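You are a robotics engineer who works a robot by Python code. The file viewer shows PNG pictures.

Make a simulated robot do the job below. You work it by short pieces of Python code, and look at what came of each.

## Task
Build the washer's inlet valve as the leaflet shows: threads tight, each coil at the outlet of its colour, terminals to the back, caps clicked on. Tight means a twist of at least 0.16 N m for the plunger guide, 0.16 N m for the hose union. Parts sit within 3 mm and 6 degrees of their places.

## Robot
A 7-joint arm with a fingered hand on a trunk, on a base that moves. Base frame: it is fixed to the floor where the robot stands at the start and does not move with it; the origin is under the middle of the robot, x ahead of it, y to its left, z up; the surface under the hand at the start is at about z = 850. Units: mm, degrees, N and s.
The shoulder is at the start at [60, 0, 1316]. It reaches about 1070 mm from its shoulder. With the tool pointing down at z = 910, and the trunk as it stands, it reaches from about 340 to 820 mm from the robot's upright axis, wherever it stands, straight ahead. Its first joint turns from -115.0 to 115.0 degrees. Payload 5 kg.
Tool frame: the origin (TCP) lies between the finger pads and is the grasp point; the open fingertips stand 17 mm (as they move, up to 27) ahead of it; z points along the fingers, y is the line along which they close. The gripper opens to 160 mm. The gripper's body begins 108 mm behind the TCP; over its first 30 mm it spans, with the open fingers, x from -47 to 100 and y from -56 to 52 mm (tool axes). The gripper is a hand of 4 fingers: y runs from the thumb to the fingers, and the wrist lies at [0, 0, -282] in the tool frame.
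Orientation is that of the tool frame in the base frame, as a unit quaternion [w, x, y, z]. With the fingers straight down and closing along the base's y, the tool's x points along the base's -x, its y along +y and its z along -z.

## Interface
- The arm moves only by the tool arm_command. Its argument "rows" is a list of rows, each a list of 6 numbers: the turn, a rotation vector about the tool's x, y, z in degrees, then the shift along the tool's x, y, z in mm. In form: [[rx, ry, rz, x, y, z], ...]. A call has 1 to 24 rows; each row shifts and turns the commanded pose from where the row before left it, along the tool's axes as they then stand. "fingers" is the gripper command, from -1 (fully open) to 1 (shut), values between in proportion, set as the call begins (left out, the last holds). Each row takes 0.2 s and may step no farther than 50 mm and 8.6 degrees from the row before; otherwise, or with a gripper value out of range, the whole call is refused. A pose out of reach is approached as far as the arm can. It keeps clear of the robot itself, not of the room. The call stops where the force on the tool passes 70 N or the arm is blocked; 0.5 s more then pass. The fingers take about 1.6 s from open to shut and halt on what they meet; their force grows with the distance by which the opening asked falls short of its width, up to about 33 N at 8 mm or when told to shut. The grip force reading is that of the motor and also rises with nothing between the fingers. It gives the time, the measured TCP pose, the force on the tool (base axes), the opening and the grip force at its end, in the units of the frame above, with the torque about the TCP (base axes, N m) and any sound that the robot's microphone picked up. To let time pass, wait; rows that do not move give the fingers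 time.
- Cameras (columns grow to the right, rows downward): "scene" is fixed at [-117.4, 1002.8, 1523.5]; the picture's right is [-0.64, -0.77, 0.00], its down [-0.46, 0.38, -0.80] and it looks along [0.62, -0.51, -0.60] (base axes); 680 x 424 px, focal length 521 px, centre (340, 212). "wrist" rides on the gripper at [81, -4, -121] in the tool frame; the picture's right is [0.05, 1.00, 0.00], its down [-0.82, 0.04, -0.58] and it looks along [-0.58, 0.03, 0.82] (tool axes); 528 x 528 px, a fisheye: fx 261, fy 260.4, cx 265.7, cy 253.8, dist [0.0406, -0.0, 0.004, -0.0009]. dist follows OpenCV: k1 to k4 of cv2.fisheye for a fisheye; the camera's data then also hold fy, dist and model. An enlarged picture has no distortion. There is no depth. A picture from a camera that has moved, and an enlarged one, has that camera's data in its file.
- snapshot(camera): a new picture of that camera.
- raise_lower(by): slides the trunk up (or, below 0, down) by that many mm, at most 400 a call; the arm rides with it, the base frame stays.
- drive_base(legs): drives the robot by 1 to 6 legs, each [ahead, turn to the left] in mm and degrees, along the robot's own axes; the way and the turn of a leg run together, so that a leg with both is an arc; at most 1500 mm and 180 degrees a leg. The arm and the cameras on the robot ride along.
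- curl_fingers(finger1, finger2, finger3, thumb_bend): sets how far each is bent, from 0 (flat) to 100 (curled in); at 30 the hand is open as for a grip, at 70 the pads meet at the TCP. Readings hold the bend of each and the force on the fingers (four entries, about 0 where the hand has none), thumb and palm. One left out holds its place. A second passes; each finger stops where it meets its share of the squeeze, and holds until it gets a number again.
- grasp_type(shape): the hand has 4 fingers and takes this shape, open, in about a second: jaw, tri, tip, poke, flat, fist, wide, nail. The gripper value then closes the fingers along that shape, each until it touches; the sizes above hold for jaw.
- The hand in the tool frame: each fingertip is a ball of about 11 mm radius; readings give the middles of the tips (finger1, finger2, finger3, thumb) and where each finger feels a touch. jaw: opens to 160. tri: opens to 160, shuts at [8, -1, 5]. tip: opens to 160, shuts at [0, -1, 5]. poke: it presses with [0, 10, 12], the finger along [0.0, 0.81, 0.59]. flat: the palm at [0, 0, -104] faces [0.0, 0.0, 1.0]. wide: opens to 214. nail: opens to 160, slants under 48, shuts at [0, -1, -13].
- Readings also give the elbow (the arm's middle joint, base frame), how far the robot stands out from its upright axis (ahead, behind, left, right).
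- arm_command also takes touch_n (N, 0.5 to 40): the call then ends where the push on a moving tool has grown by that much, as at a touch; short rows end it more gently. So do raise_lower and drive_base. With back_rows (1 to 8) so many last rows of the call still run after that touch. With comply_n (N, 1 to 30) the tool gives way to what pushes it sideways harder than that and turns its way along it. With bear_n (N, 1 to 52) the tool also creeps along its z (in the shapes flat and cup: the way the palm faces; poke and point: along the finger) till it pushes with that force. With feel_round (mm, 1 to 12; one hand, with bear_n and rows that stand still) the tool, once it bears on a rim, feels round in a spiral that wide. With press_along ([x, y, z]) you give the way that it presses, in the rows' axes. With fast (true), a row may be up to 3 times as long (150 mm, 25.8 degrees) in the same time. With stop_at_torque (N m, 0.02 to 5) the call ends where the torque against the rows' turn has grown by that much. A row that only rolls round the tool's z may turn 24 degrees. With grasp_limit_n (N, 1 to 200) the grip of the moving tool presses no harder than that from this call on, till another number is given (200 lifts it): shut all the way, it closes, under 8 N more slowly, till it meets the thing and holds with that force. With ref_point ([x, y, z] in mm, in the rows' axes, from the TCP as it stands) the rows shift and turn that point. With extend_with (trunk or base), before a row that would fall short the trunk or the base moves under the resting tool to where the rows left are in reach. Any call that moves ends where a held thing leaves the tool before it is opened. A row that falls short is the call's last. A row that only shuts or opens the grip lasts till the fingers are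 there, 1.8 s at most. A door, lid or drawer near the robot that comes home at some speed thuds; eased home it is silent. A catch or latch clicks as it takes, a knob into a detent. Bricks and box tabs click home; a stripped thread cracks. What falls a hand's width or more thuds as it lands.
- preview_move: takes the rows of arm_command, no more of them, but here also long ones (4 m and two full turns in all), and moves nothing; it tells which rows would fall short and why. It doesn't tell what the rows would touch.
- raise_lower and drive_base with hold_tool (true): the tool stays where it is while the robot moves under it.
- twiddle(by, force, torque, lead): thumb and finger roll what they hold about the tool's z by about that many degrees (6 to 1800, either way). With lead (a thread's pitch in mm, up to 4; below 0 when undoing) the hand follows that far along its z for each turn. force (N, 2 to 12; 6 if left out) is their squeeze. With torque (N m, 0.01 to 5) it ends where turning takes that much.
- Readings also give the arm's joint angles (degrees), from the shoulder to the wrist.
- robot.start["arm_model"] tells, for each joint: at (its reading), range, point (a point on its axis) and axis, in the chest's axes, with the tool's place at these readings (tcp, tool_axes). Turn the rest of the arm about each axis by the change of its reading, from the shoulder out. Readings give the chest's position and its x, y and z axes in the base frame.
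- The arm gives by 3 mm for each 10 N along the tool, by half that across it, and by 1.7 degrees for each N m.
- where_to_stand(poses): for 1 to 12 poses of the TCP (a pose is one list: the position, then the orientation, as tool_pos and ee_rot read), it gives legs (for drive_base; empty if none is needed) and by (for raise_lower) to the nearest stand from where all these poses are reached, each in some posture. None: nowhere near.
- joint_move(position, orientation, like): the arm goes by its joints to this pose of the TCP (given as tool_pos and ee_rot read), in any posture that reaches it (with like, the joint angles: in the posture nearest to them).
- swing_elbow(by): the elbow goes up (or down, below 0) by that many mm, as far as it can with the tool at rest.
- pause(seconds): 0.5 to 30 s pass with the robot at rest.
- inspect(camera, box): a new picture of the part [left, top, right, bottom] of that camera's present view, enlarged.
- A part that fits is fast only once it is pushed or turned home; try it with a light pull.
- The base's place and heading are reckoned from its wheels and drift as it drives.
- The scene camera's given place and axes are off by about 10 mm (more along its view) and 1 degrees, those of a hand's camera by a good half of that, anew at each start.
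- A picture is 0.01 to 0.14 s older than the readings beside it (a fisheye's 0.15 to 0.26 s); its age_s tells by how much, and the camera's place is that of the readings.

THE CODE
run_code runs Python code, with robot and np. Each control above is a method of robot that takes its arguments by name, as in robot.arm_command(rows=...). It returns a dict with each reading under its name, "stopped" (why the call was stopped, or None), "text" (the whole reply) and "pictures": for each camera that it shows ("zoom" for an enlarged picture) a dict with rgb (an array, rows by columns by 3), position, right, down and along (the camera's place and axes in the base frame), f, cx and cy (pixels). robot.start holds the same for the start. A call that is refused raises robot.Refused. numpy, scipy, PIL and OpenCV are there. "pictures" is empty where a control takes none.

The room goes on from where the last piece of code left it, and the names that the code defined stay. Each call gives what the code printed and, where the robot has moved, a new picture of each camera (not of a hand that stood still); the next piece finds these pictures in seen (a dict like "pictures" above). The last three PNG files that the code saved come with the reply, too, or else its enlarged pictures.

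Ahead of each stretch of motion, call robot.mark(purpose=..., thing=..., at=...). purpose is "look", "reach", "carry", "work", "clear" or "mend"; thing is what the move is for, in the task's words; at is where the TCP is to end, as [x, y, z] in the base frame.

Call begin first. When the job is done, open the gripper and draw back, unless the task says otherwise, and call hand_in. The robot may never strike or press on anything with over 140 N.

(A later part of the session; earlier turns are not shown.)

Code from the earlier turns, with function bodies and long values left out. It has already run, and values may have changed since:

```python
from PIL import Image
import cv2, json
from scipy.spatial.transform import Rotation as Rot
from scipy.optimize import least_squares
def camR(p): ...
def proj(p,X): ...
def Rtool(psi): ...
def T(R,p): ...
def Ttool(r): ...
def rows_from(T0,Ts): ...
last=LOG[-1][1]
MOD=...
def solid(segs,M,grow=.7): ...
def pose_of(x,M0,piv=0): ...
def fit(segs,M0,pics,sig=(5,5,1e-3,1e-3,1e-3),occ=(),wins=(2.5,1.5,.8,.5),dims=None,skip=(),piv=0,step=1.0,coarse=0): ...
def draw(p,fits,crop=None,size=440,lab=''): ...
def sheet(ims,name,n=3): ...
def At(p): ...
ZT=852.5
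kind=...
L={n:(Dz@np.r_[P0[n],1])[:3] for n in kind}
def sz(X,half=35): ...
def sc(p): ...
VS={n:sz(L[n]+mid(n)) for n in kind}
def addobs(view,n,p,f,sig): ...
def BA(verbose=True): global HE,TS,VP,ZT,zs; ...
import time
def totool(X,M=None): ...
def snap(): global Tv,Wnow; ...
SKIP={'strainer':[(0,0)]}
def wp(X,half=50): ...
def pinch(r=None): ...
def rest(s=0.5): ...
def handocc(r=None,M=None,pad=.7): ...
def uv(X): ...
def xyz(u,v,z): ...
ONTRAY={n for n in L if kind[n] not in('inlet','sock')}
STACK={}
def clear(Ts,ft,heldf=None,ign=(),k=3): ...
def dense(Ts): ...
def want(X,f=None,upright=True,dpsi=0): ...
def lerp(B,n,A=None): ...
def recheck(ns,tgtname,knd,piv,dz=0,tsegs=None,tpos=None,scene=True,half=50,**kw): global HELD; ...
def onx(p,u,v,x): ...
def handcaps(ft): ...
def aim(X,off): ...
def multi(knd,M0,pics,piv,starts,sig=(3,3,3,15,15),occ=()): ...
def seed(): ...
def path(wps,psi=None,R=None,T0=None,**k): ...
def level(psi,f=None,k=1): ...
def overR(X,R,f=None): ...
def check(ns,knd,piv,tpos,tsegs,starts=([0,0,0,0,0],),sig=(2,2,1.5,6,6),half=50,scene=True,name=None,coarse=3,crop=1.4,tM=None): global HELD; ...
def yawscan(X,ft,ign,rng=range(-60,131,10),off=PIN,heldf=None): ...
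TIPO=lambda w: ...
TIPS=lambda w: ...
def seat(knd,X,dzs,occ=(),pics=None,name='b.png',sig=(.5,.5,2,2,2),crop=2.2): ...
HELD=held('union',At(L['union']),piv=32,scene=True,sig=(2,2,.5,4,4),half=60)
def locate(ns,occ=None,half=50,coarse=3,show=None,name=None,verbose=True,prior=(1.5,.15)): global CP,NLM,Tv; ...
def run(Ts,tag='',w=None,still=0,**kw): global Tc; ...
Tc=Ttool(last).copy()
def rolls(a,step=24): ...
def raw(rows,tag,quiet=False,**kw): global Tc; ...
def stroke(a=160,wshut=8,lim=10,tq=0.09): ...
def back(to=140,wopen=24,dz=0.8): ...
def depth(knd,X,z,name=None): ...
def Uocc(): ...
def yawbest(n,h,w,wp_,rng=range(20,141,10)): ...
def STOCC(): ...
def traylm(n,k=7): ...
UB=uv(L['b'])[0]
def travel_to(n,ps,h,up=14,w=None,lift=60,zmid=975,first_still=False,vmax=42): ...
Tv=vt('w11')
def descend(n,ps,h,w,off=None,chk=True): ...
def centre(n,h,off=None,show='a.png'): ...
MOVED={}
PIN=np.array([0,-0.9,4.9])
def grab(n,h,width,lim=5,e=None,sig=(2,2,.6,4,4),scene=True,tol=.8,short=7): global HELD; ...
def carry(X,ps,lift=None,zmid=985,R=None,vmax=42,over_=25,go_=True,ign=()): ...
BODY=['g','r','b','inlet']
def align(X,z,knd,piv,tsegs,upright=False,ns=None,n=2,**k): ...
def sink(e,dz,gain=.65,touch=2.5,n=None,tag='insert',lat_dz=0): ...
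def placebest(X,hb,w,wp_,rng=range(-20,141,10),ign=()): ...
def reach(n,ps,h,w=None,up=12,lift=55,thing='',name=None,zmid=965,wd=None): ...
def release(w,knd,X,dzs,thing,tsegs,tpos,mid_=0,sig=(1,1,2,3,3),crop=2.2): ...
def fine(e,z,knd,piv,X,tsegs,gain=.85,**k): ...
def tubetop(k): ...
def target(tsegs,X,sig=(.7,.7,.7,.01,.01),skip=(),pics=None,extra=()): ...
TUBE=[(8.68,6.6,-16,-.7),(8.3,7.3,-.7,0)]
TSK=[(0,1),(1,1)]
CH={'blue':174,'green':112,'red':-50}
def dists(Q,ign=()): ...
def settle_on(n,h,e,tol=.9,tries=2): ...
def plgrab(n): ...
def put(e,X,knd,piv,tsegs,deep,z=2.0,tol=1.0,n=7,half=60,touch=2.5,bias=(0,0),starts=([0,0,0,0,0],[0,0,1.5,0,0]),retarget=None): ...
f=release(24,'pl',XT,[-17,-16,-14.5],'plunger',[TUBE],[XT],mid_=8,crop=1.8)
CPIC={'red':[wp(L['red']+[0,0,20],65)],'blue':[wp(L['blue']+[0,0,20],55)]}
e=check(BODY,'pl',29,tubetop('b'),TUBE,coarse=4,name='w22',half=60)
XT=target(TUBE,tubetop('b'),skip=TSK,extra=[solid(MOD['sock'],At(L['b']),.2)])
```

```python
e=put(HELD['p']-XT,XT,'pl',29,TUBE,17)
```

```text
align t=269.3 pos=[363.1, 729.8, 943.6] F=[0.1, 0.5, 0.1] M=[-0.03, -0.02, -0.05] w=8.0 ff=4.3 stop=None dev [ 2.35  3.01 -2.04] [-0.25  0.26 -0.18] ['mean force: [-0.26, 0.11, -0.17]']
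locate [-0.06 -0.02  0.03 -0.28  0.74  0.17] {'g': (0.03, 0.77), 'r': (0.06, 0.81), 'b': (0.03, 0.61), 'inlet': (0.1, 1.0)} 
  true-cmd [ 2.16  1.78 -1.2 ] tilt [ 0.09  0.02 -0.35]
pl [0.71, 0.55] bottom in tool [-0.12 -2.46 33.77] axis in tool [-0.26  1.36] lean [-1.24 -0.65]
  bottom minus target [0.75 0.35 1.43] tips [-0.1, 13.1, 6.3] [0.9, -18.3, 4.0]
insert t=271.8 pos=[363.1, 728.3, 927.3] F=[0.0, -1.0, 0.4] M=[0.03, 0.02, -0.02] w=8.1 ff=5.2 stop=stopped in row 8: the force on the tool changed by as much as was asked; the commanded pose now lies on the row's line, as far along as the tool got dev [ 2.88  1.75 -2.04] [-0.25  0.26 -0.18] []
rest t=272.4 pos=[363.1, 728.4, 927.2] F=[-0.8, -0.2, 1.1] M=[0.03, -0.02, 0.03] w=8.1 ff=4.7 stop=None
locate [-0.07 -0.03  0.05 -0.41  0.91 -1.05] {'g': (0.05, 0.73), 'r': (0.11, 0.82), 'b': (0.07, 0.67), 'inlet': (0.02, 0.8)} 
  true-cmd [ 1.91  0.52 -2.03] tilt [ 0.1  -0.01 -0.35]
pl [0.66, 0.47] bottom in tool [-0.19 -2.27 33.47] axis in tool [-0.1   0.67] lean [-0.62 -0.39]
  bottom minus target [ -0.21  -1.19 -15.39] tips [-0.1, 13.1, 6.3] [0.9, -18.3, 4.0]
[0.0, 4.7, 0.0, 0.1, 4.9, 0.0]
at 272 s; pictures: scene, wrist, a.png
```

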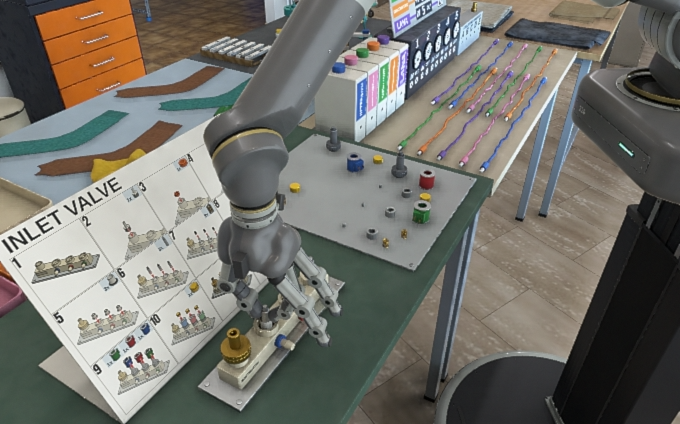

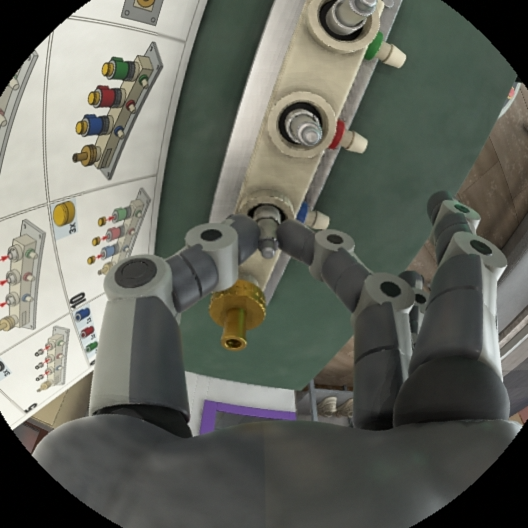

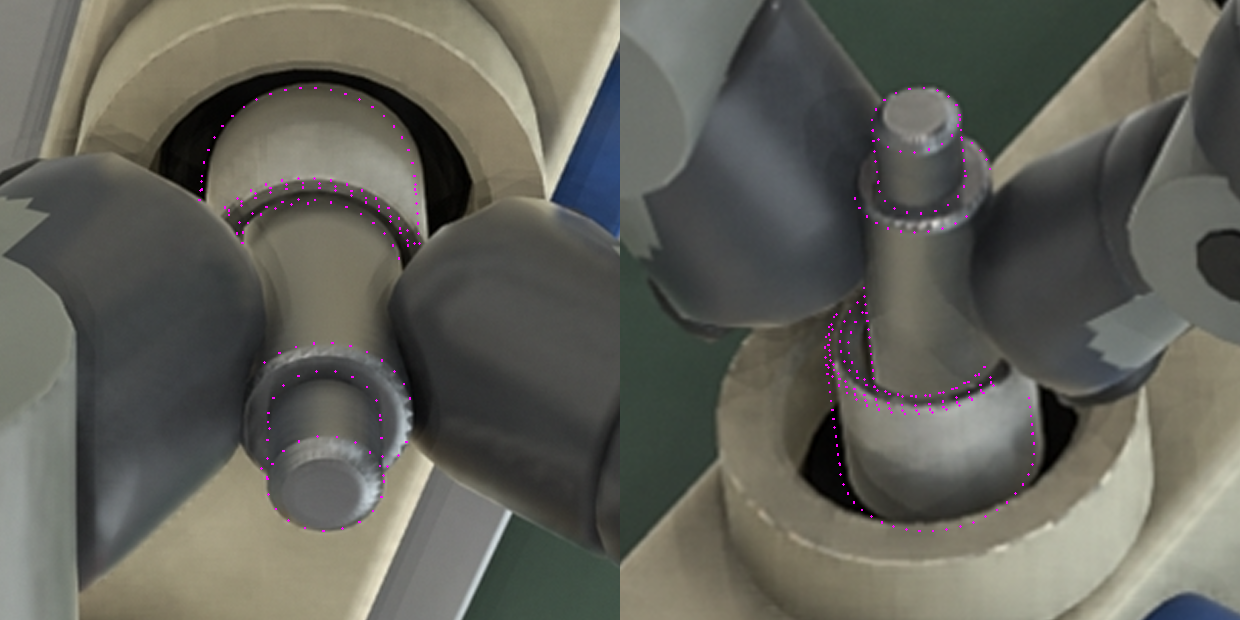

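```python
f=release(23,'pl',XT,[-17,-16,-14.5],'plunger',[TUBE],[XT],mid_=8,crop=1.8)
STACK['pl_b']=(MOD['pl'],f['p'].copy())
CH['red']=-66
for n in['sp1','sp2','sp3']: yawbest(n,14,23,11.6,range(-30,141,10))
for k in 'grb': placebest(STACK['pl_'+k][1],34.4+13,23,11.6,ign=('pl_'+k,))
```

```text
open t=274.1 pos=[363.1, 728.4, 927.0] F=[0.0, 0.1, 0.9] M=[0.0, -0.02, 0.0] w=22.2 ff=0.1 stop=None dev [ 2.88  1.85 -2.34] [-0.25  0.26 -0.18] ['mean force: [0.17, 0.05, 0.49]']
pl seat [ -0.67  -1.04 -15.87] [0.16, 0.47] lean [0.31 0.65]
sp1 -30:8(sp2) -20:6(sp2) -10:5(sp2) 0:5(sp2) 10:6(sp2) 20:8(sp2) 30:10(hpl1) 40:6(hpl1) 50:2(hpl1) 60:-1(hpl1) 70:-4(hpl1) 80:-6(hpl1) 90:-7(hpl1) 100:-6(hpl1) 110:-4(hpl1) 120:-0(hpl1) 130:3(hpl1) 140:7(hpl1)
sp2 -30:5(sp1) -20:2(sp1) -10:1(green) 0:0(green) 10:-0(green) 20:-1(green) 30:-0(green) 40:1(green) 50:3(green) 60:8(green) 70:13(green) 80:17(green) 90:22(green) 100:20(hpl1) 110:17(hpl1) 120:15(hpl1) 130:14(hpl1) 140:11(sp1)
sp3 -30:14(leaflet) -20:2(leaflet) -10:-11(leaflet) 0:-17(leaflet) 10:-18(leaflet) 20:-14(leaflet) 30:-18(leaflet) 40:-17(leaflet) 50:-13(leaflet) 60:-5(leaflet) 70:-0(g1) 80:-0(g1) 90:1(g1) 100:7(g1) 110:15(g1) 120:24(g1) 130:28(peg0) 140:32(cap1)
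-20:18(leaflet) -10:21(dia_g) 0:8(pl_b) 10:8(pl_b) 20:17(pl_r) 30:9(pl_b) 40:8(pl_b) 50:21(dia_g) 60:21(dia_g) 70:21(dia_g) 80:21(dia_g) 90:21(dia_g) 100:21(dia_g) 110:21(dia_g) 120:21(dia_g) 130:21(dia_g) 140:21(dia_g)
-20:18(leaflet) -10:20(union) 0:4(union) 10:1(union) 20:14(union) 30:1(union) 40:2(union) 50:18(union) 60:21(dia_r) 70:21(dia_r) 80:21(dia_r) 90:21(dia_r) 100:21(dia_r) 110:21(dia_r) 120:21(dia_r) 130:21(dia_r) 140:21(dia_r)
-20:18(leaflet) -10:12(union) 0:7(union) 10:9(union) 20:12(union) 30:9(union) 40:7(union) 50:12(union) 60:19(union) 70:21(dia_b) 80:21(dia_b) 90:21(dia_b) 100:21(dia_b) 110:21(dia_b) 120:21(dia_b) 130:21(dia_b) 140:21(dia_b)
at 274 s; pictures: scene, wrist, a.png
```

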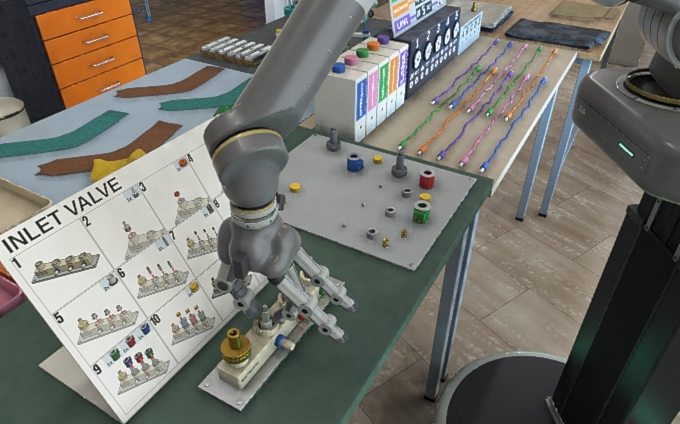

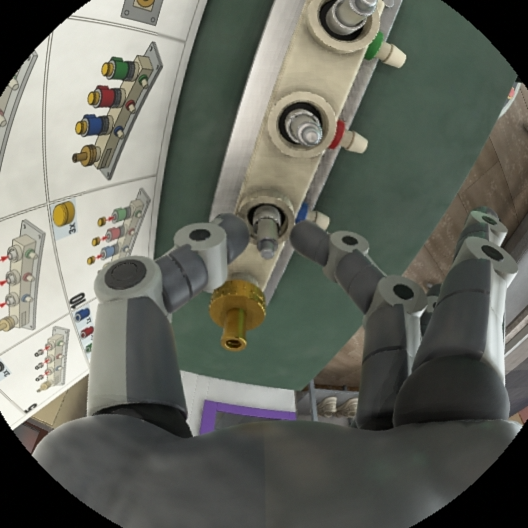

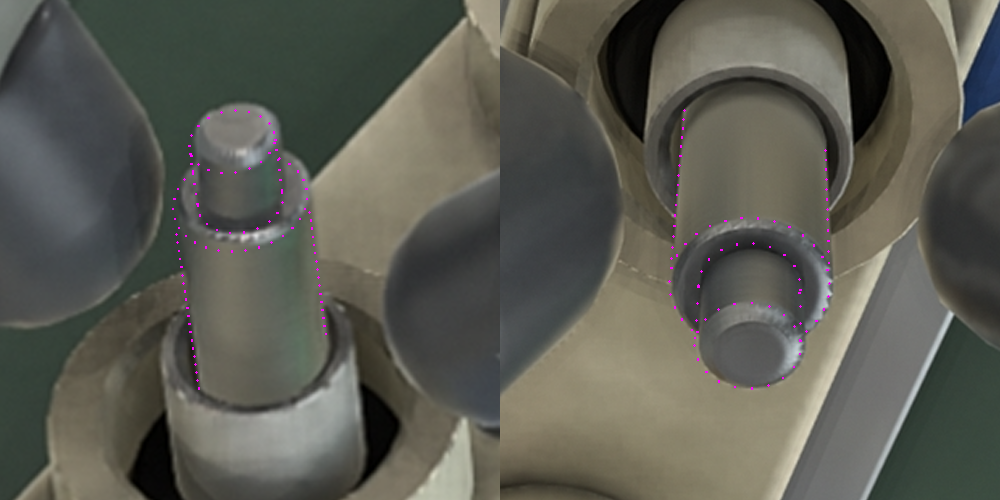

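```python
def Rt(ps,tilt=0): return Rtool(ps)@Rot.from_euler('x',tilt,degrees=True).as_matrix()
def travel_to(n,ps,h,up=14,w=None,lift=60,zmid=975,vmax=42,tilt=0):
    R=Rt(ps,tilt);here=Tc[:3,3].copy();tgt=L[n]+[0,0,h+up]-R@PIN;ut=uv(tgt)
    wps=[here+[0,0,lift]]
    if uv(here)[1]>330 and ut[0]>640: wps.append(xyz(UB+15,260,zmid))
    wps+=[tgt*[1,1,0]+[0,0,max(zmid-15,tgt[2]+30)],tgt]
    Ts=path(wps,R=R,rad=45,vmax=vmax,acc=12)
    ft=TIPO(w if w else last['gripper_width']);c=clear(dense(Ts)[3:],ft,None,('table',),3);print(len(Ts),'rows, clear',c)
    return Ts,c
def hover(n,ps,h,w=None,up=12,lift=55,thing='',name=None,zmid=965,tilt=0):
    Ts,c=travel_to(n,ps,h,up=up,w=w,lift=lift,zmid=zmid,tilt=tilt);assert c[0][0]>2.5
    robot.mark(purpose='reach',thing=thing,at=(L[n]+[0,0,h]-Rt(ps,tilt)@PIN).tolist())
    r=run(Ts,'travel',w=w,still=min(4,24-len(Ts)))
    if len(Ts)>21: rest(.6)
    locate(traylm(n),coarse=4,prior=(2.5,.25),name=name)
    e=totool(L[n]+[0,0,h],Tv)-PIN;print('  hover error',e,'world',Tv[:3,:3]@e);return e
e=hover('sp2',95,13.5,up=14,lift=62,zmid=985,thing='spring',name='w23',tilt=-4)
pics=[wp(L['sp2']+[0,0,8],44),sc(VS['sp2'])]
f=fit(MOD['sp'],At(L['sp2']),pics,sig=(1,1,.1,.01,.01),dims=[(0,0),(0,1),(0,3)],wins=(.8,.5,.4));print(f['x'],f['segs'],f['q'])
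sheet([draw(p,f,size=600) for p in pics],'b.png')
```

```text
15 rows, clear [(7.3, 'pl_b'), (7.3, 'sp2'), (25.6, 'dia_b')]
travel t=278.1 pos=[411.7, 369.4, 886.3] F=[-0.3, 0.1, 0.5] M=[0.0, 0.02, 0.01] w=22.3 ff=0.1 stop=None dev [ 0.17  0.51 -2.01] [-0.16  0.21  0.03] ['mean force: [0.12, -0.25, 0.07]']
locate [ 0.05  0.06  0.08 -1.69  0.93  1.65] {'sp2': (0.18, 0.65), 'green': (0.06, 0.68)} 
  true-cmd [-0.8  -0.01  0.39] tilt [-0.3   4.06 -0.04]
  hover error [ 0.08 -1.82 14.29] world [  0.8    0.   -14.39]
[ 0.15  0.11  0.01 -0.   -0.   -0.11  0.1  -0.46] [[np.float64(5.690536934045054), np.float64(4.304543899218829), 0, np.float64(15.536966186333187)]] [0.65, 0.4]
at 278 s; pictures: scene, wrist, b.png
```

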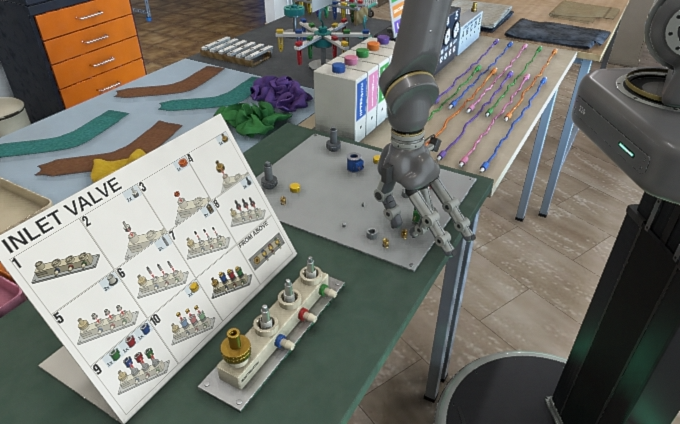

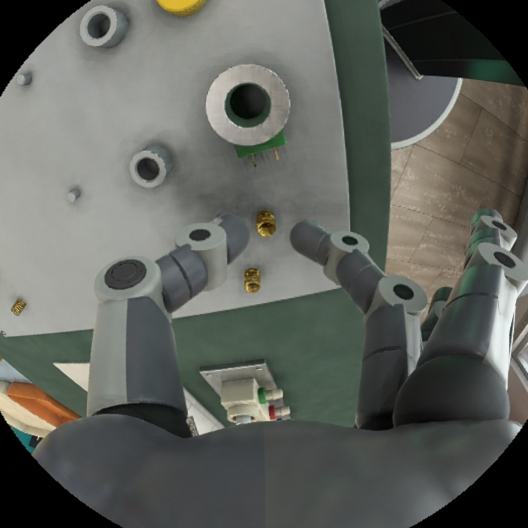

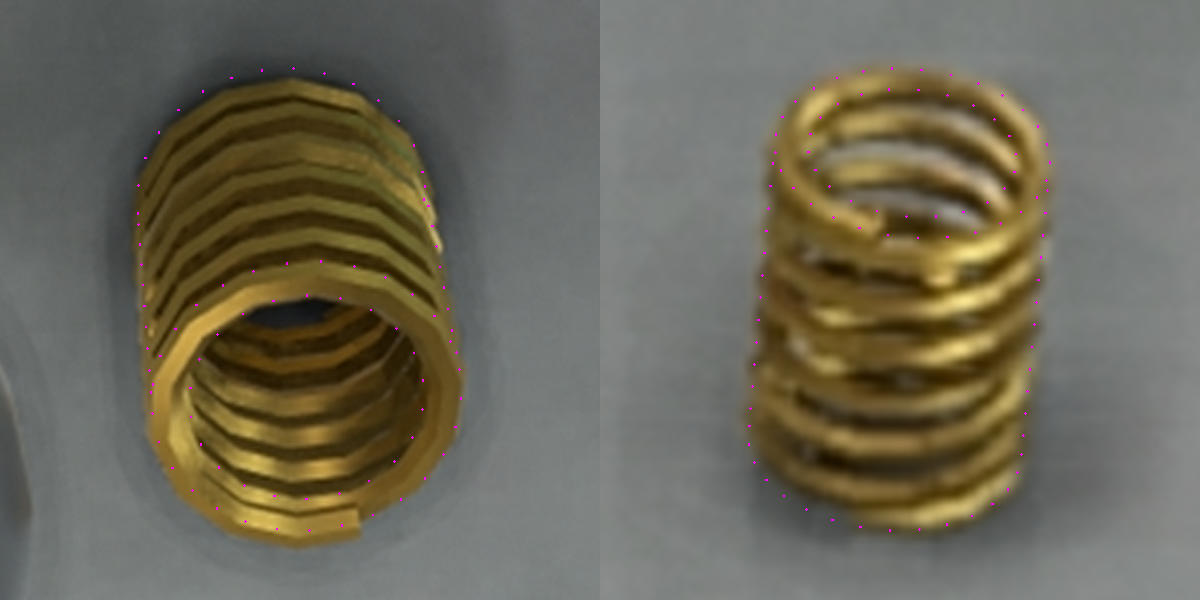

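```python
MOD['sp']=[(5.7,4.3,0,16)]
for k in '123': L['h'+k]=L['pl'+k].copy();kind['h'+k]='holder'
def traylm(n,k=7):
    c=[m for m in list(ONTRAY)+['h1','h2','h3'] if kind[m]!='sp' or m==n];c.sort(key=lambda m:np.linalg.norm(L[m]-L[n])*(1+.3*(kind[m] in('coil','g'))));return c[:k+2]
def down(n,h,e,gain=.85,extra=0,w=None):
    d=Tv[:3,:3]@e;A=Tc.copy();A[:2,3]+=gain*d[:2];A[2,3]+=min(0,d[2]+6);B=A.copy();B[2,3]=Tc[2,3]+d[2]+extra
    r=run(lerp(A,2)+lerp(B,2,A),'down',still=4,w=w);return centre(n,h)
e=down('sp2',13.4,e,extra=1.0);print(last['fingertips'])
```

```text
down t=280.0 pos=[412.6, 370.4, 875.6] F=[0.6, -0.1, 7.1] M=[-0.01, -0.16, -0.02] w=22.6 ff=0.1 stop=None dev [0.39 1.51 0.68] [-0.06 -0.19  0.03] ['mean force: [0.96, -0.05, 6.29]']
  landmarks 3 map error [ 0.93 -1.18] [0.58] grasp point minus pinch [ 1.99 -0.3   1.71] pinch [ 0.25 -0.7   4.5 ]
[[29.8, 124.9, -15.1], [0.5, 21.5, 5.4], [-30.3, 124.8, -15.0], [0.0, -22.9, 3.6]]
at 280 s; pictures: scene, wrist, a.png
```

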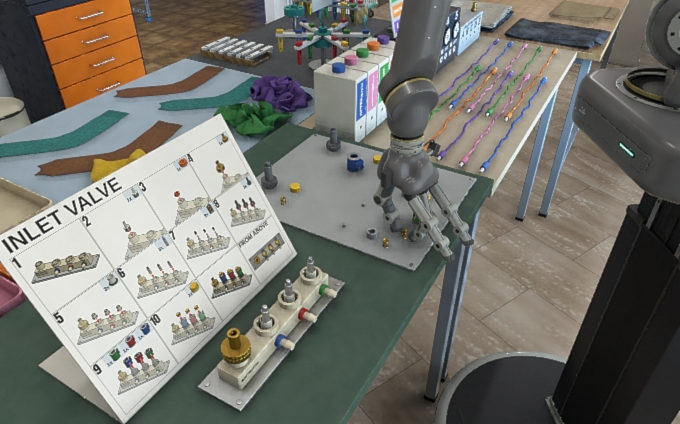

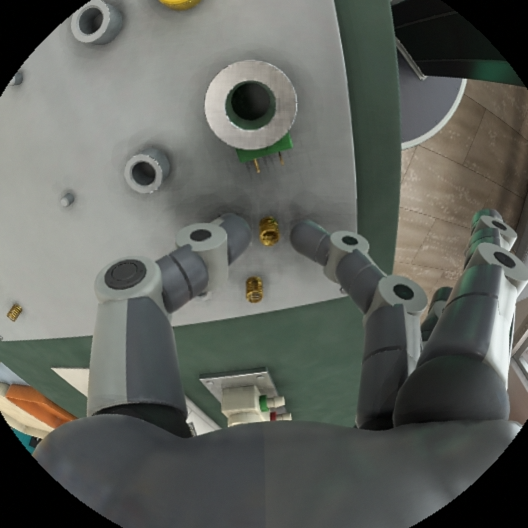

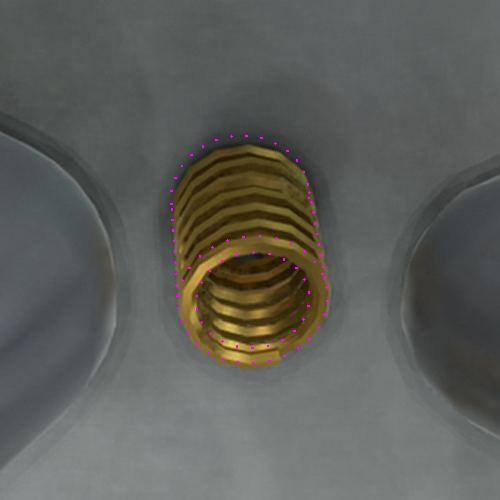

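```python
MOVED.pop('sp2',None)
P=Tc[:3,3]+Tc[:3,:3]@PIN;R=Rt(95,-0.5)
r=run([T(R,P+[0,0,1.6]-R@PIN)],'level',still=4)
MOD['peg']=[(3.6,0,0,6.0),(3.0,0,6.0,6.7)];SKIP['peg']=[(1,1)]
ims=[]
for n,X,k in [('p0',STACK['peg0'][1],'peg'),('p1',STACK['peg1'][1],'peg'),('p2',STACK['peg2'][1],'peg'),('h1',L['h1'],'holder'),('h2',L['h2'],'holder'),('h3',L['h3'],'holder')]:
    kind[n]=k;L[n]=np.r_[X[:2],ZT];q=sc(sz(L[n]))
    f=fit(MOD[k],At(L[n]),[q],coarse=2,wins=(1,.7,.5),occ=handocc(M=Ttool(last),pad=3),skip=SKIP.get(k,()));print(n,f['x'][:2],f['q'])
    if f['q'] and f['q'][0]>.4: L[n]=f['p'];addobs('S',n,q,f,.25)
EXTRA=['h1','h2','h3','p0','p1','p2']
def traylm(n,k=9):
    c=[m for m in list(ONTRAY)+EXTRA if kind[m]!='sp' or m==n];c.sort(key=lambda m:np.linalg.norm(L[m]-L[n])*(1+.3*(kind[m] in('coil','g'))));return c[:k+2]
locate(traylm('sp2')+['sp1'],coarse=3,name='w24',show='b.png');BA()
e=centre('sp2',13.6)
```

```text
level t=281.2 pos=[413.6, 370.4, 875.6] F=[1.1, -0.1, -0.2] M=[0.01, -0.04, 0.01] w=22.5 ff=0.1 stop=None dev [ 1.69  1.54 -0.88] [ 0.18  0.16 -0.06] ['mean force: [0.22, 0.18, 0.31]']
p0 [0.49 0.25] [0.49]
p1 [0.34 0.26] [0.43]
p2 [ 0.85 -1.05] [0.16]
h1 [ 0.33 -0.12] [0.35]
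h2 [0. 0.] []
h3 [-0.24  0.34] [0.21]
locate [-0.01 -0.04  0.09 -1.87  1.39  0.17] {'sp2': (0.03, 0.42), 'h1': (0.32, 0.51), 'h2': (0.01, 0.6), 'green': (0.14, 0.8), 'p1': (0.25, 0.35), 'sp1': (0.54, 0.44)} 
  true-cmd [ 0.18  0.92 -0.8 ] tilt [ 0.34  0.31 -0.03]
code18:42: RuntimeWarning: invalid value encountered in sqrt
  sd=np.sqrt(np.diag(np.linalg.pinv(s.jac.T@s.jac)))
HE [-0.47 -0.56 -0.58 -1.01  1.77 -1.02] [0.05 0.06 0.07 0.3  0.55 0.57] 
scene [-0.44 -0.33 -1.07  1.42  3.79 -5.09] 
z [855.91 913.19 901.06] [0.79 0.88 0.89]
w2 [ 0.04  0.09  0.06  1.57 -0.19 -1.02] rms 0.08
w0 [-0.01 -0.01 -0.11 -0.4   2.06 -0.05] rms 0.36
w3 [-0.07  0.11 -0.02  0.32  1.11  0.21] rms 0.22
w4 [-0.03  0.04 -0.01  1.35 -0.74  0.25] rms 0.14
w5 [-0.1  -0.03  0.06 -0.32 -0.57  0.5 ] rms 0.06
w6 [ 0.02  0.04  0.08 -0.03 -1.11 -0.38] rms 0.12
w7 [-0.02  0.02 -0.   -0.54 -0.56 -0.12] rms 0.02
w8 [ 0.03 -0.   -0.05  0.92  0.74  1.2 ] rms 0.08
w10 [ 0.02  0.03 -0.01 -0.35 -0.17 -0.3 ] rms 0.03
w11 [ 0.01 -0.06  0.03  0.11 -0.4  -1.  ] rms 0.13
w12 [-0.02 -0.01 -0.02  0.24 -0.78  0.34] rms 0.02
w13 [ 0.14  0.02  0.04 -0.16  0.05  0.22] rms 0.17
w14 [ 0.06  0.02  0.12 -0.17  0.89  0.02] rms 0.11
w15 [-0.07  0.01 -0.1  -0.37 -0.04  0.64] rms 0.19
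w16 [-0.03 -0.   -0.03 -0.31  0.24 -0.29] rms 0.06
w17 [-0.05 -0.08 -0.01  0.35  0.18 -0.43] rms 0.1
w18 [ 0.07  0.01 -0.09  0.42 -0.13 -0.05] rms 0.06
w19 [-0.02  0.02  0.01 -0.05  0.06  0.24] rms 0.06
w20 [-0.05 -0.01  0.   -0.25 -0.36 -0.72] rms 0.03
w21 [-0.03  0.   -0.09 -0.6   0.45 -1.05] rms 0.1
w22 [ 0.05 -0.   -0.01  0.39  0.76  0.76] rms 0.11
w23 [ 0.03  0.03  0.02 -0.76  0.25  0.87] rms 0.25
w24 [ 0.04  0.01  0.03 -0.81  0.45  0.36] rms 0.15
S rms 0.29
  landmarks 4 map error [ 0.62 -0.95] [0.48] grasp point minus pinch [1.93 0.32 1.59] pinch [ 0.2  -1.15  4.65]
at 281 s; pictures: scene, wrist, b.png, a.png
```

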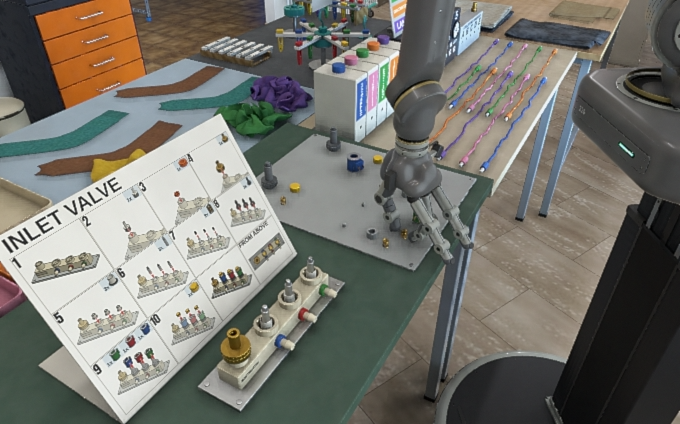

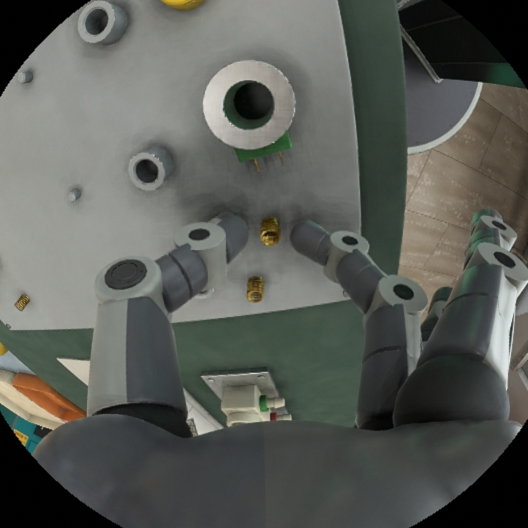

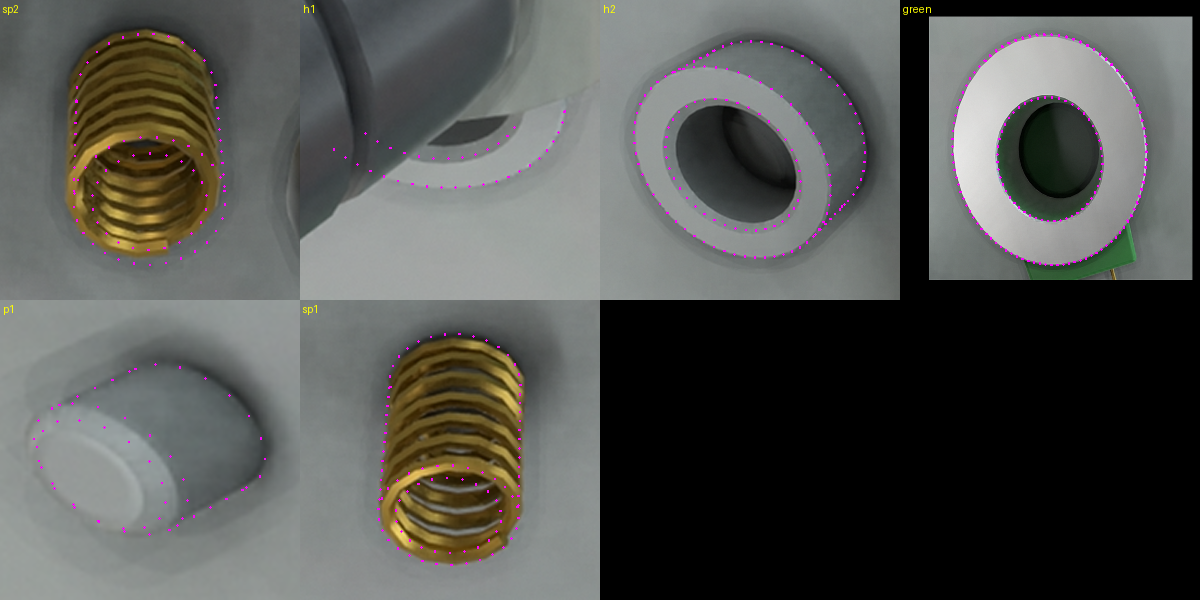

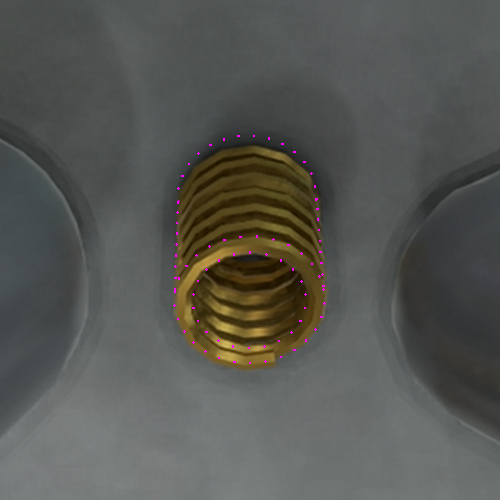

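```python
def anchor():
    for k in 'grb':
        for nm,dz in(('dia_',-11.1),('pl_',-7.5)):
            if nm+k in STACK: STACK[nm+k]=(STACK[nm+k][0],L[k]+[0,0,dz])
    STACK['union']=(MOD['union'],L['inlet']+[0,0,-8.33])
    for k in '123': STACK['hpl'+k]=(MOD['holder'],L['h'+k].copy())
anchor()
HX=dict(R=5.0,rw=.7,H=16.5,N=6.0)
def helix(ph,h=None):
    h=h or HX;a=np.linspace(0,2*np.pi*h['N'],int(h['N']*28));z=h['rw']+(h['H']-2*h['rw'])*a/a[-1];an=a-a[-1]+ph
    return np.c_[h['R']*np.cos(an),h['R']*np.sin(an),z]
def gold(p):
    im=cv2.GaussianBlur(p['rgb'].astype(np.float32),(0,0),.7);s=(im[...,0]-im[...,2])/(im[...,0]+im[...,2]+12)
    return np.clip((s-GT[0])/(GT[1]-GT[0]),0,1)
GT=(.10,.26)
class SpView:
    def __init__(s,p,M,occ=()):
        c=M[:3,:3]@[0,0,8]+M[:3,3];s.p=p;uvc=proj(p,c)[0];s.sc=np.linalg.norm(proj(p,c+np.array(p['right']))[0]-uvc);s.k=5/s.sc;s.o=uvc-17*s.sc;s.n=170
        A=np.array([[s.k,0,-(s.o[0]-.5)*s.k-.5],[0,s.k,-(s.o[1]-.5)*s.k-.5]]);g=gold(p)
        s.g=cv2.warpAffine(cv2.GaussianBlur(g,(0,0),max(.3,.4/s.k)),A,(s.n,s.n));s.rgb=cv2.warpAffine(p['rgb'],A,(s.n,s.n))
        s.w=np.ones((s.n,s.n),np.float32)
        if len(occ):
            gy,gx=np.mgrid[0:s.n:3,0:s.n:3];U=(np.c_[gx.ravel(),gy.ravel()]+.5)/s.k+s.o
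            d=np.c_[(U[:,0]-p['cx'])/p['f'],(U[:,1]-p['cy'])/p['f'],np.ones(len(U))]@camR(p).T;d/=np.linalg.norm(d,axis=1)[:,None];D0=np.linalg.norm(c-p['position'])
            Q=p['position']+d[:,None]*(D0-np.arange(-3,100,2.5))[None,:,None];m=np.zeros(len(U),bool)
            for o in occ: m|=o(Q).any(1)
            s.w=1-cv2.resize(m.reshape(gx.shape).astype(np.float32),(s.n,s.n));s.w=np.maximum(s.w,(s.g>.7)*1.)
    def render(s,M,ph,h=None):
        h=h or HX;U=(proj(s.p,helix(ph,h)@M[:3,:3].T+M[:3,3])-s.o)*s.k*4-.5
        im=np.zeros((s.n*4,s.n*4),np.uint8);cv2.polylines(im,[np.round(U*16).astype(np.int32)],False,255,int(round(h['rw']*40)),cv2.LINE_AA,4)
        return cv2.resize(im,(s.n,s.n),interpolation=cv2.INTER_AREA).astype(np.float32)/255
def spfit(M0,pics,phs,sig=(2,2,.01,.01,.01),occ=(),piv=13,shape=False,show=None):
    V=[SpView(p,M0,occ) for p in pics];sig=np.array(sig,float);keys=['R','H','N'];best=None
    def hx(x): return dict(HX,**{k:HX[k]+v*s_ for k,v,s_ in zip(keys,x[6:],(1,1,.2))})
    def res(x,bl):
        M=pose_of(x,M0,piv);r=[]
        for v in V: r.append(cv2.GaussianBlur((v.render(M,x[5]/3,hx(x))-v.g)*v.w,(0,0),bl)[::2,::2].ravel()*.6)
        return np.concatenate(r+[x[:5]/sig])
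    st=np.r_[.08,.08,.08,.5,.5,.3,[.08]*3*shape]
    def jac(x,bl): return np.array([(res(x+np.eye(len(x))[i]*st[i],bl)-res(x-np.eye(len(x))[i]*st[i],bl))/(2*st[i]) for i in range(len(x))]).T
    for ph in phs:
        x=np.r_[np.zeros(5),ph*3,np.zeros(3*shape)]
        for bl in(4,1.5):
            s=least_squares(res,x,jac,args=(bl,),max_nfev=7,x_scale=np.r_[np.minimum(sig,st[:5]*10),st[5:]*10]);x=s.x
        if best is None or s.cost<best.cost: best=s
    x=best.x;M=pose_of(x,M0,piv)
    if show:
        ims=[]
        for v in V:
            im=cv2.resize(v.rgb,(510,510),interpolation=cv2.INTER_CUBIC);m=(cv2.resize(v.render(M,x[5]/3,hx(x)),(510,510))>.5).astype(np.uint8)
            e=cv2.morphologyEx(m,cv2.MORPH_GRADIENT,np.ones((2,2),np.uint8))>0;im[e&(cv2.resize(v.w,(510,510))>.5)]=(255,0,255);ims.append(im)
        sheet(ims,show)
    return dict(M=M,p=M[:3,3].copy(),x=x,ph=x[5]/3,hx=hx(x),cost=round(best.cost,1),segs=MOD['sp'],pics=pics)
pics=[wp(L['sp2']+[0,0,8],44),sc(VS['sp2'])]
t0=time.time()
for N in(5.5,6,6.5,7):
    HX['N']=N;f=spfit(At(L['sp2']),pics,[np.radians(100)],sig=(2,2,.1,.01,.01),shape=True);print(N,f['cost'],f['x'][:3],np.degrees(f['ph']).round(),f['hx'],time.time()-t0)
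```

```text
5.5 28.9 [ 0.32 -0.21 -0.07] 115.0 {'R': np.float64(5.2353299946477785), 'rw': 0.7, 'H': np.float64(16.454905968273064), 'N': np.float64(5.615276288741637)} 1.466996431350708
6 14.1 [ 0.46 -0.39 -0.06] 115.0 {'R': np.float64(5.236831977915084), 'rw': 0.7, 'H': np.float64(16.384981323014593), 'N': np.float64(6.129197835742326)} 2.7494113445281982
6.5 18.1 [ 0.3  -0.18 -0.1 ] 111.0 {'R': np.float64(5.21382399753167), 'rw': 0.7, 'H': np.float64(16.3882503280529), 'N': np.float64(6.548709989964312)} 4.2020838260650635
7 10.7 [ 0.43 -0.3  -0.08] 115.0 {'R': np.float64(5.220508100321273), 'rw': 0.7, 'H': np.float64(16.270035678243346), 'N': np.float64(7.100826269342024)} 5.762463569641113
at 281 s; pictures: 926_zoom.png
```

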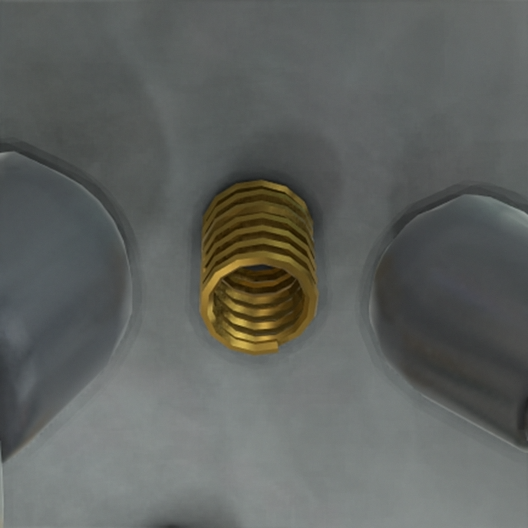

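```python
HX.update(N=7.05,R=5.2,H=16.3)
f=spfit(At(L['sp2']),pics,[np.radians(115)],sig=(2,2,.1,.01,.01),show='a.png');print(f['cost'],f['x'])
PH={'sp2':f['ph']}
def spcentre(n,h,show='a.png'):
    locate([m for m in traylm(n) if m!=n],coarse=2,verbose=False);p=wp(L[n]+[0,0,8],44)
    f=spfit(At(MOVED.get(n,L[n])),[p],[PH[n]],occ=handocc(pad=0),show=show)
    e=totool(f['p']+[0,0,h],Tv)-PIN;print('  landmarks',NLM,'map error',f['p']-L[n],f['cost'],'grasp point minus pinch',e,'pinch',pinch());MOVED[n]=f['p'];return e
e=spcentre('sp2',13.8,'b.png')
```

```text
11.3 [ 0.4  -0.26 -0.08 -0.   -0.    5.59]
  landmarks 4 map error [ 0.5  -0.51  0.  ] 2.2 grasp point minus pinch [1.46 0.41 1.41] pinch [ 0.2  -1.15  4.65]
at 281 s; pictures: a.png, b.png
```

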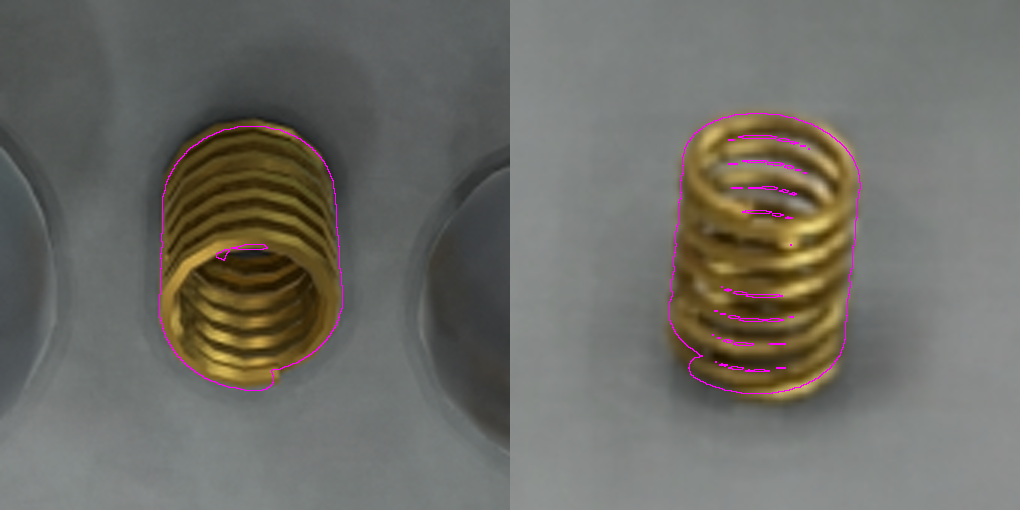

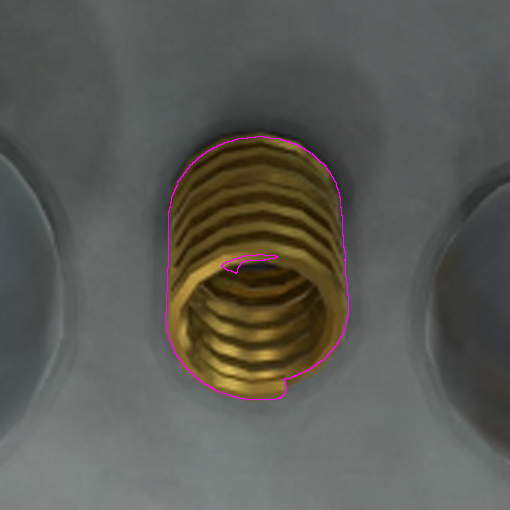

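```python
for N in(6.6,6.8,7.05):
    HX['N']=N;f=spfit(At(L['sp2']),pics,[np.radians(110)],sig=(2,2,.5,.01,.01));print(N,f['cost'],f['x'])
HX['N']=6.8
raw([[0,0,0,1.2,0.2,1.0]]+[[0]*6]*4,'centre');e=spcentre('sp2',13.8)
```

```text
6.6 16.9 [ 0.3  -0.13 -0.34 -0.   -0.    5.72]
6.8 14.5 [ 0.35 -0.05 -0.44 -0.   -0.    3.37]
7.05 9.9 [ 0.42 -0.27 -0.33 -0.   -0.    5.64]
centre t=282.4 pos=[411.8, 370.0, 874.6] F=[0.1, 0.2, 2.4] M=[0.04, -0.08, 0.01] w=23.1 ff=0.0 stop=None psi 95.1 j7 -106.3 [0.0, 0.0, 0.0] ['mean force: [0.71, 0.03, 2.92]']
  landmarks 4 map error [ 0.44 -0.4   0.  ] 2.6 grasp point minus pinch [0.62 0.09 0.42] pinch [ 0.5 -1.9  4.8]
at 282 s; pictures: scene, wrist, a.png
```

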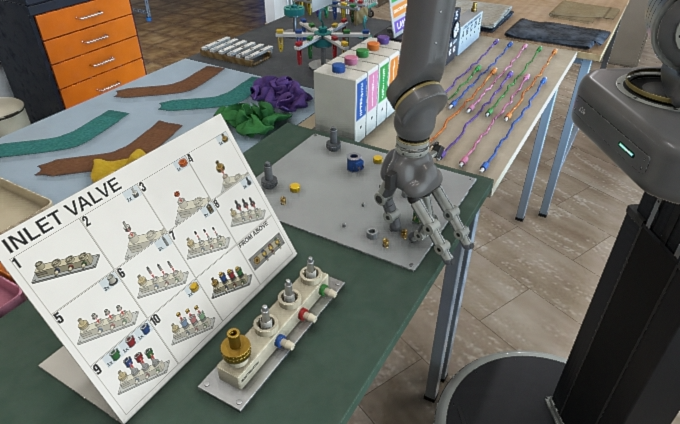

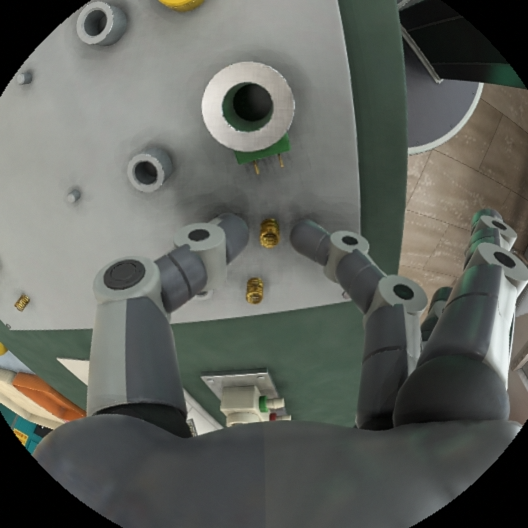

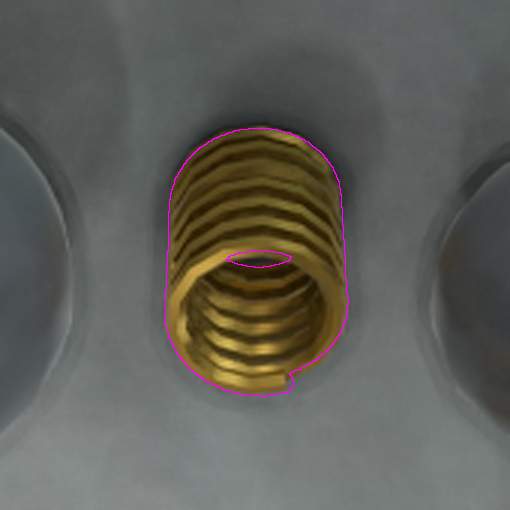

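```python
HX.update(N=7.02,H=16.3,rw=.68)
_hx=helix
def helix(ph,h=None): return _hx(ph,h)-[0,0,.3]
raw([[0,0,0,0.3,0,-1.0]],'ease')
def spgrab(n):
    global HELD
    r=run([],'close',w=6.5,still=4,grasp_limit_n=3.5);print('  ',r['fingertips'],r['finger forces'],r.get('touch'))
    ONTRAY.discard(n);X=MOVED[n]
    locate([m for m in traylm(n) if m!=n],coarse=2,verbose=False);seed()
    p=wp(X+[0,0,8],44);HELD=spfit(At(X),[p],[PH[n]],sig=(2,2,.4,8,8),occ=handocc(pad=0),show='b.png');spdone()
def spdone():
    f=HELD;f['inhand']=np.linalg.inv(Tv)@f['M']
    print('spring cost',f['cost'],'bottom in tool',totool(f['p'],Tv),'axis in tool',np.degrees(f['M'][:3,2]@Tv[:3,:3])[:2],'lean',np.degrees(f['M'][:2,2]))
spgrab('sp2')
Image.fromarray(np.hstack([wp(MOVED['sp2']+[0,0,8],44)['rgb'],cv2.resize(sz(MOVED['sp2'])['rgb'][:,128:552],(528,528))])).save('a.png')
```

```text
ease t=282.8 pos=[411.3, 369.6, 874.7] F=[0.0, 0.8, 0.4] M=[0.01, 0.0, 0.01] w=22.3 ff=0.0 stop=None psi 95.1 j7 -106.4 [0.1, 0.0, 0.1] []
close t=284.3 pos=[412.9, 369.0, 875.3] F=[-0.4, -0.1, 0.2] M=[0.02, 0.02, -0.01] w=9.7 ff=3.6 stop=None dev [ 1.06  1.65 -1.18] [ 0.18  0.16 -0.06] ['mean force: [0.18, -0.07, 0.37]']
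   [[30.1, 107.7, -3.4], [-0.5, 13.8, 6.0], [-29.7, 108.2, -3.1], [-0.4, -16.3, 4.3]] [0.1, 2.3, 0.0, 0.0, 2.4, 0.0] [None, [-0.8, 5.0, 6.1], None, [0.3, -6.2, 3.9]]
spring cost 0.7 bottom in tool [-0.46 -1.72 19.94] axis in tool [-3.95 -1.01] lean [0.97 3.79]
at 284 s; pictures: scene, wrist, b.png, a.png
```

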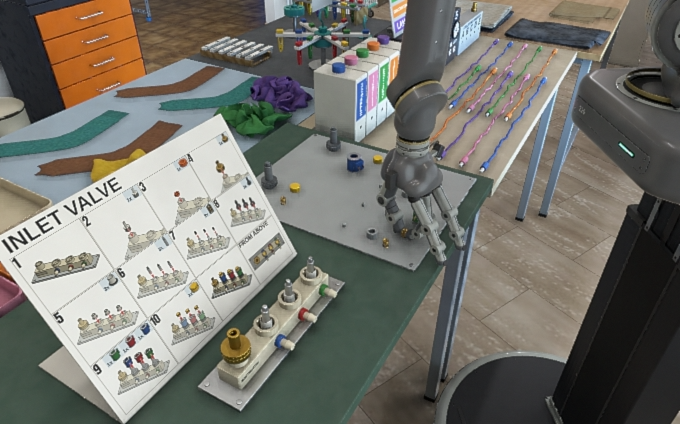

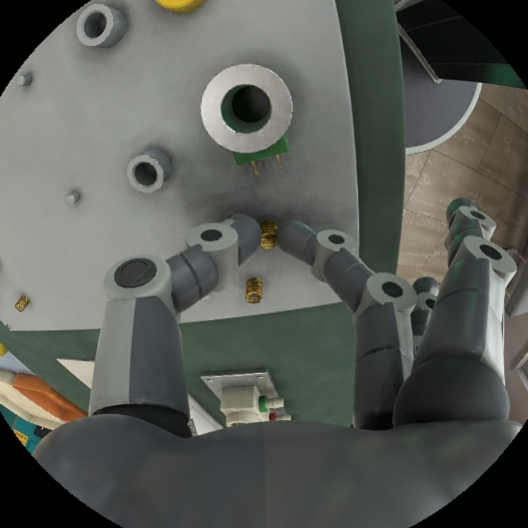

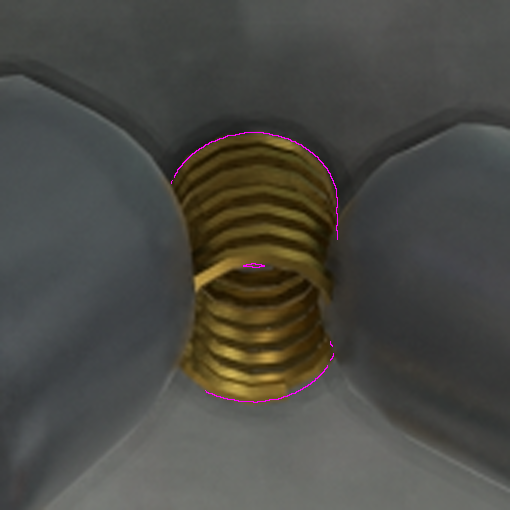

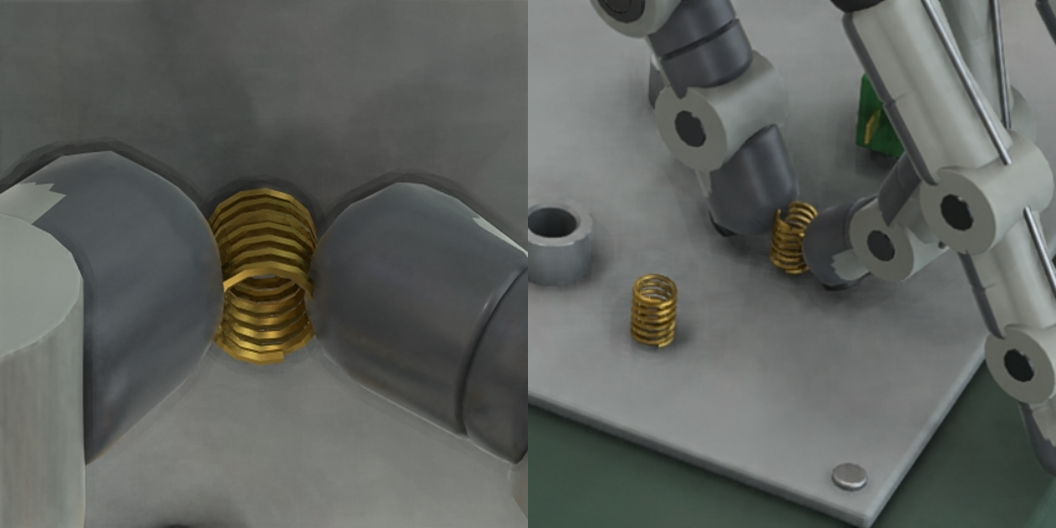

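```python
PINS=[(6.0,0,-22,-7.7),(3.8,0,-7.7,-1),(3.0,0,-1,0)];PSK=[(0,1),(2,1)]
def pintop(k): return STACK['pl_'+k][1]+[0,0,42.1]
def spcheck(X,coarse=2,refit=False,scene=True):
    global HELD
    snap();locate(BODY,occ=handocc()+[solid(MOD['sp'],Tv@HELD['inhand'],2.5)]+STOCC(),coarse=coarse,half=55,prior=(2.5,.2))
    M0=Tv@HELD['inhand'];c=M0[:3,3]+[0,0,2];pics=[wp(c,48),sc(sz(c))]
    HELD=spfit(M0,pics if scene else pics[:1],[HELD['ph']],sig=(2,2,1,8,8),occ=handocc(pad=0)+[solid(PINS,At(X),.1)],show='b.png');spdone()
    if refit:
        f=fit(PINS,At(X),pics,sig=(1,1,.4,1,1),occ=handocc()+[solid(MOD['sp'],HELD['M'],.8)],wins=(1,.6,.4),skip=PSK);print('  pin',f['p']-X,f['q'],np.degrees(f['M'][:2,2]));X=f['p']
    ex=dict(segs=PINS,M=At(X),occ=handocc()+[solid(MOD['sp'],HELD['M'],.2)],skip=PSK);HELD['occ']=handocc()
    sheet([draw(p,[HELD,ex],crop=1.3,size=560) for p in pics],'a.png')
    print('  bottom minus pin top',HELD['p']-X,last['fingertips'][1],last['fingertips'][3]);return HELD['p']-X,X
robot.mark(purpose='carry',thing='spring',at=overR(pintop('g')+[0,0,-7],Rtool(125)).tolist())
carry(pintop('g')+[0,0,6],125,over_=22,vmax=32)
e,XT=spcheck(pintop('g'),4,True)
```

```text
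13 rows, clear [(5.9, 'pl_g'), (27.7, 'green'), (32.5, 'dia_g'), (34.3, 'sp1')]
carry t=287.8 pos=[407.8, 607.7, 961.6] F=[1.1, 0.1, -0.3] M=[-0.03, -0.03, -0.01] w=9.6 ff=3.6 stop=None dev [ 0.16  1.95 -0.  ] [-0.2   0.11  0.23] ['mean force: [-0.12, 0.02, 0.01]']
locate [-0.05  0.   -0.04 -0.55 -0.34 -0.34] {'g': (0.02, 0.68), 'r': (0.05, 0.7), 'b': (0.03, 0.65), 'inlet': (0.1, 0.64)} 
  true-cmd [-0.84  0.33  0.11] tilt [ 0.06 -0.11  0.06]
spring cost 54.5 bottom in tool [-0.17 -2.2  19.25] axis in tool [-5.06  7.07] lean [-8.8   0.01]
  pin [0.12 0.02 0.06] [0.44, 0.35] [ 0.34 -0.04]
  bottom minus pin top [-0.36  0.38  6.74] [-0.5, 13.8, 6.0] [-0.4, -16.3, 4.3]
at 288 s; pictures: scene, wrist, b.png, a.png
```

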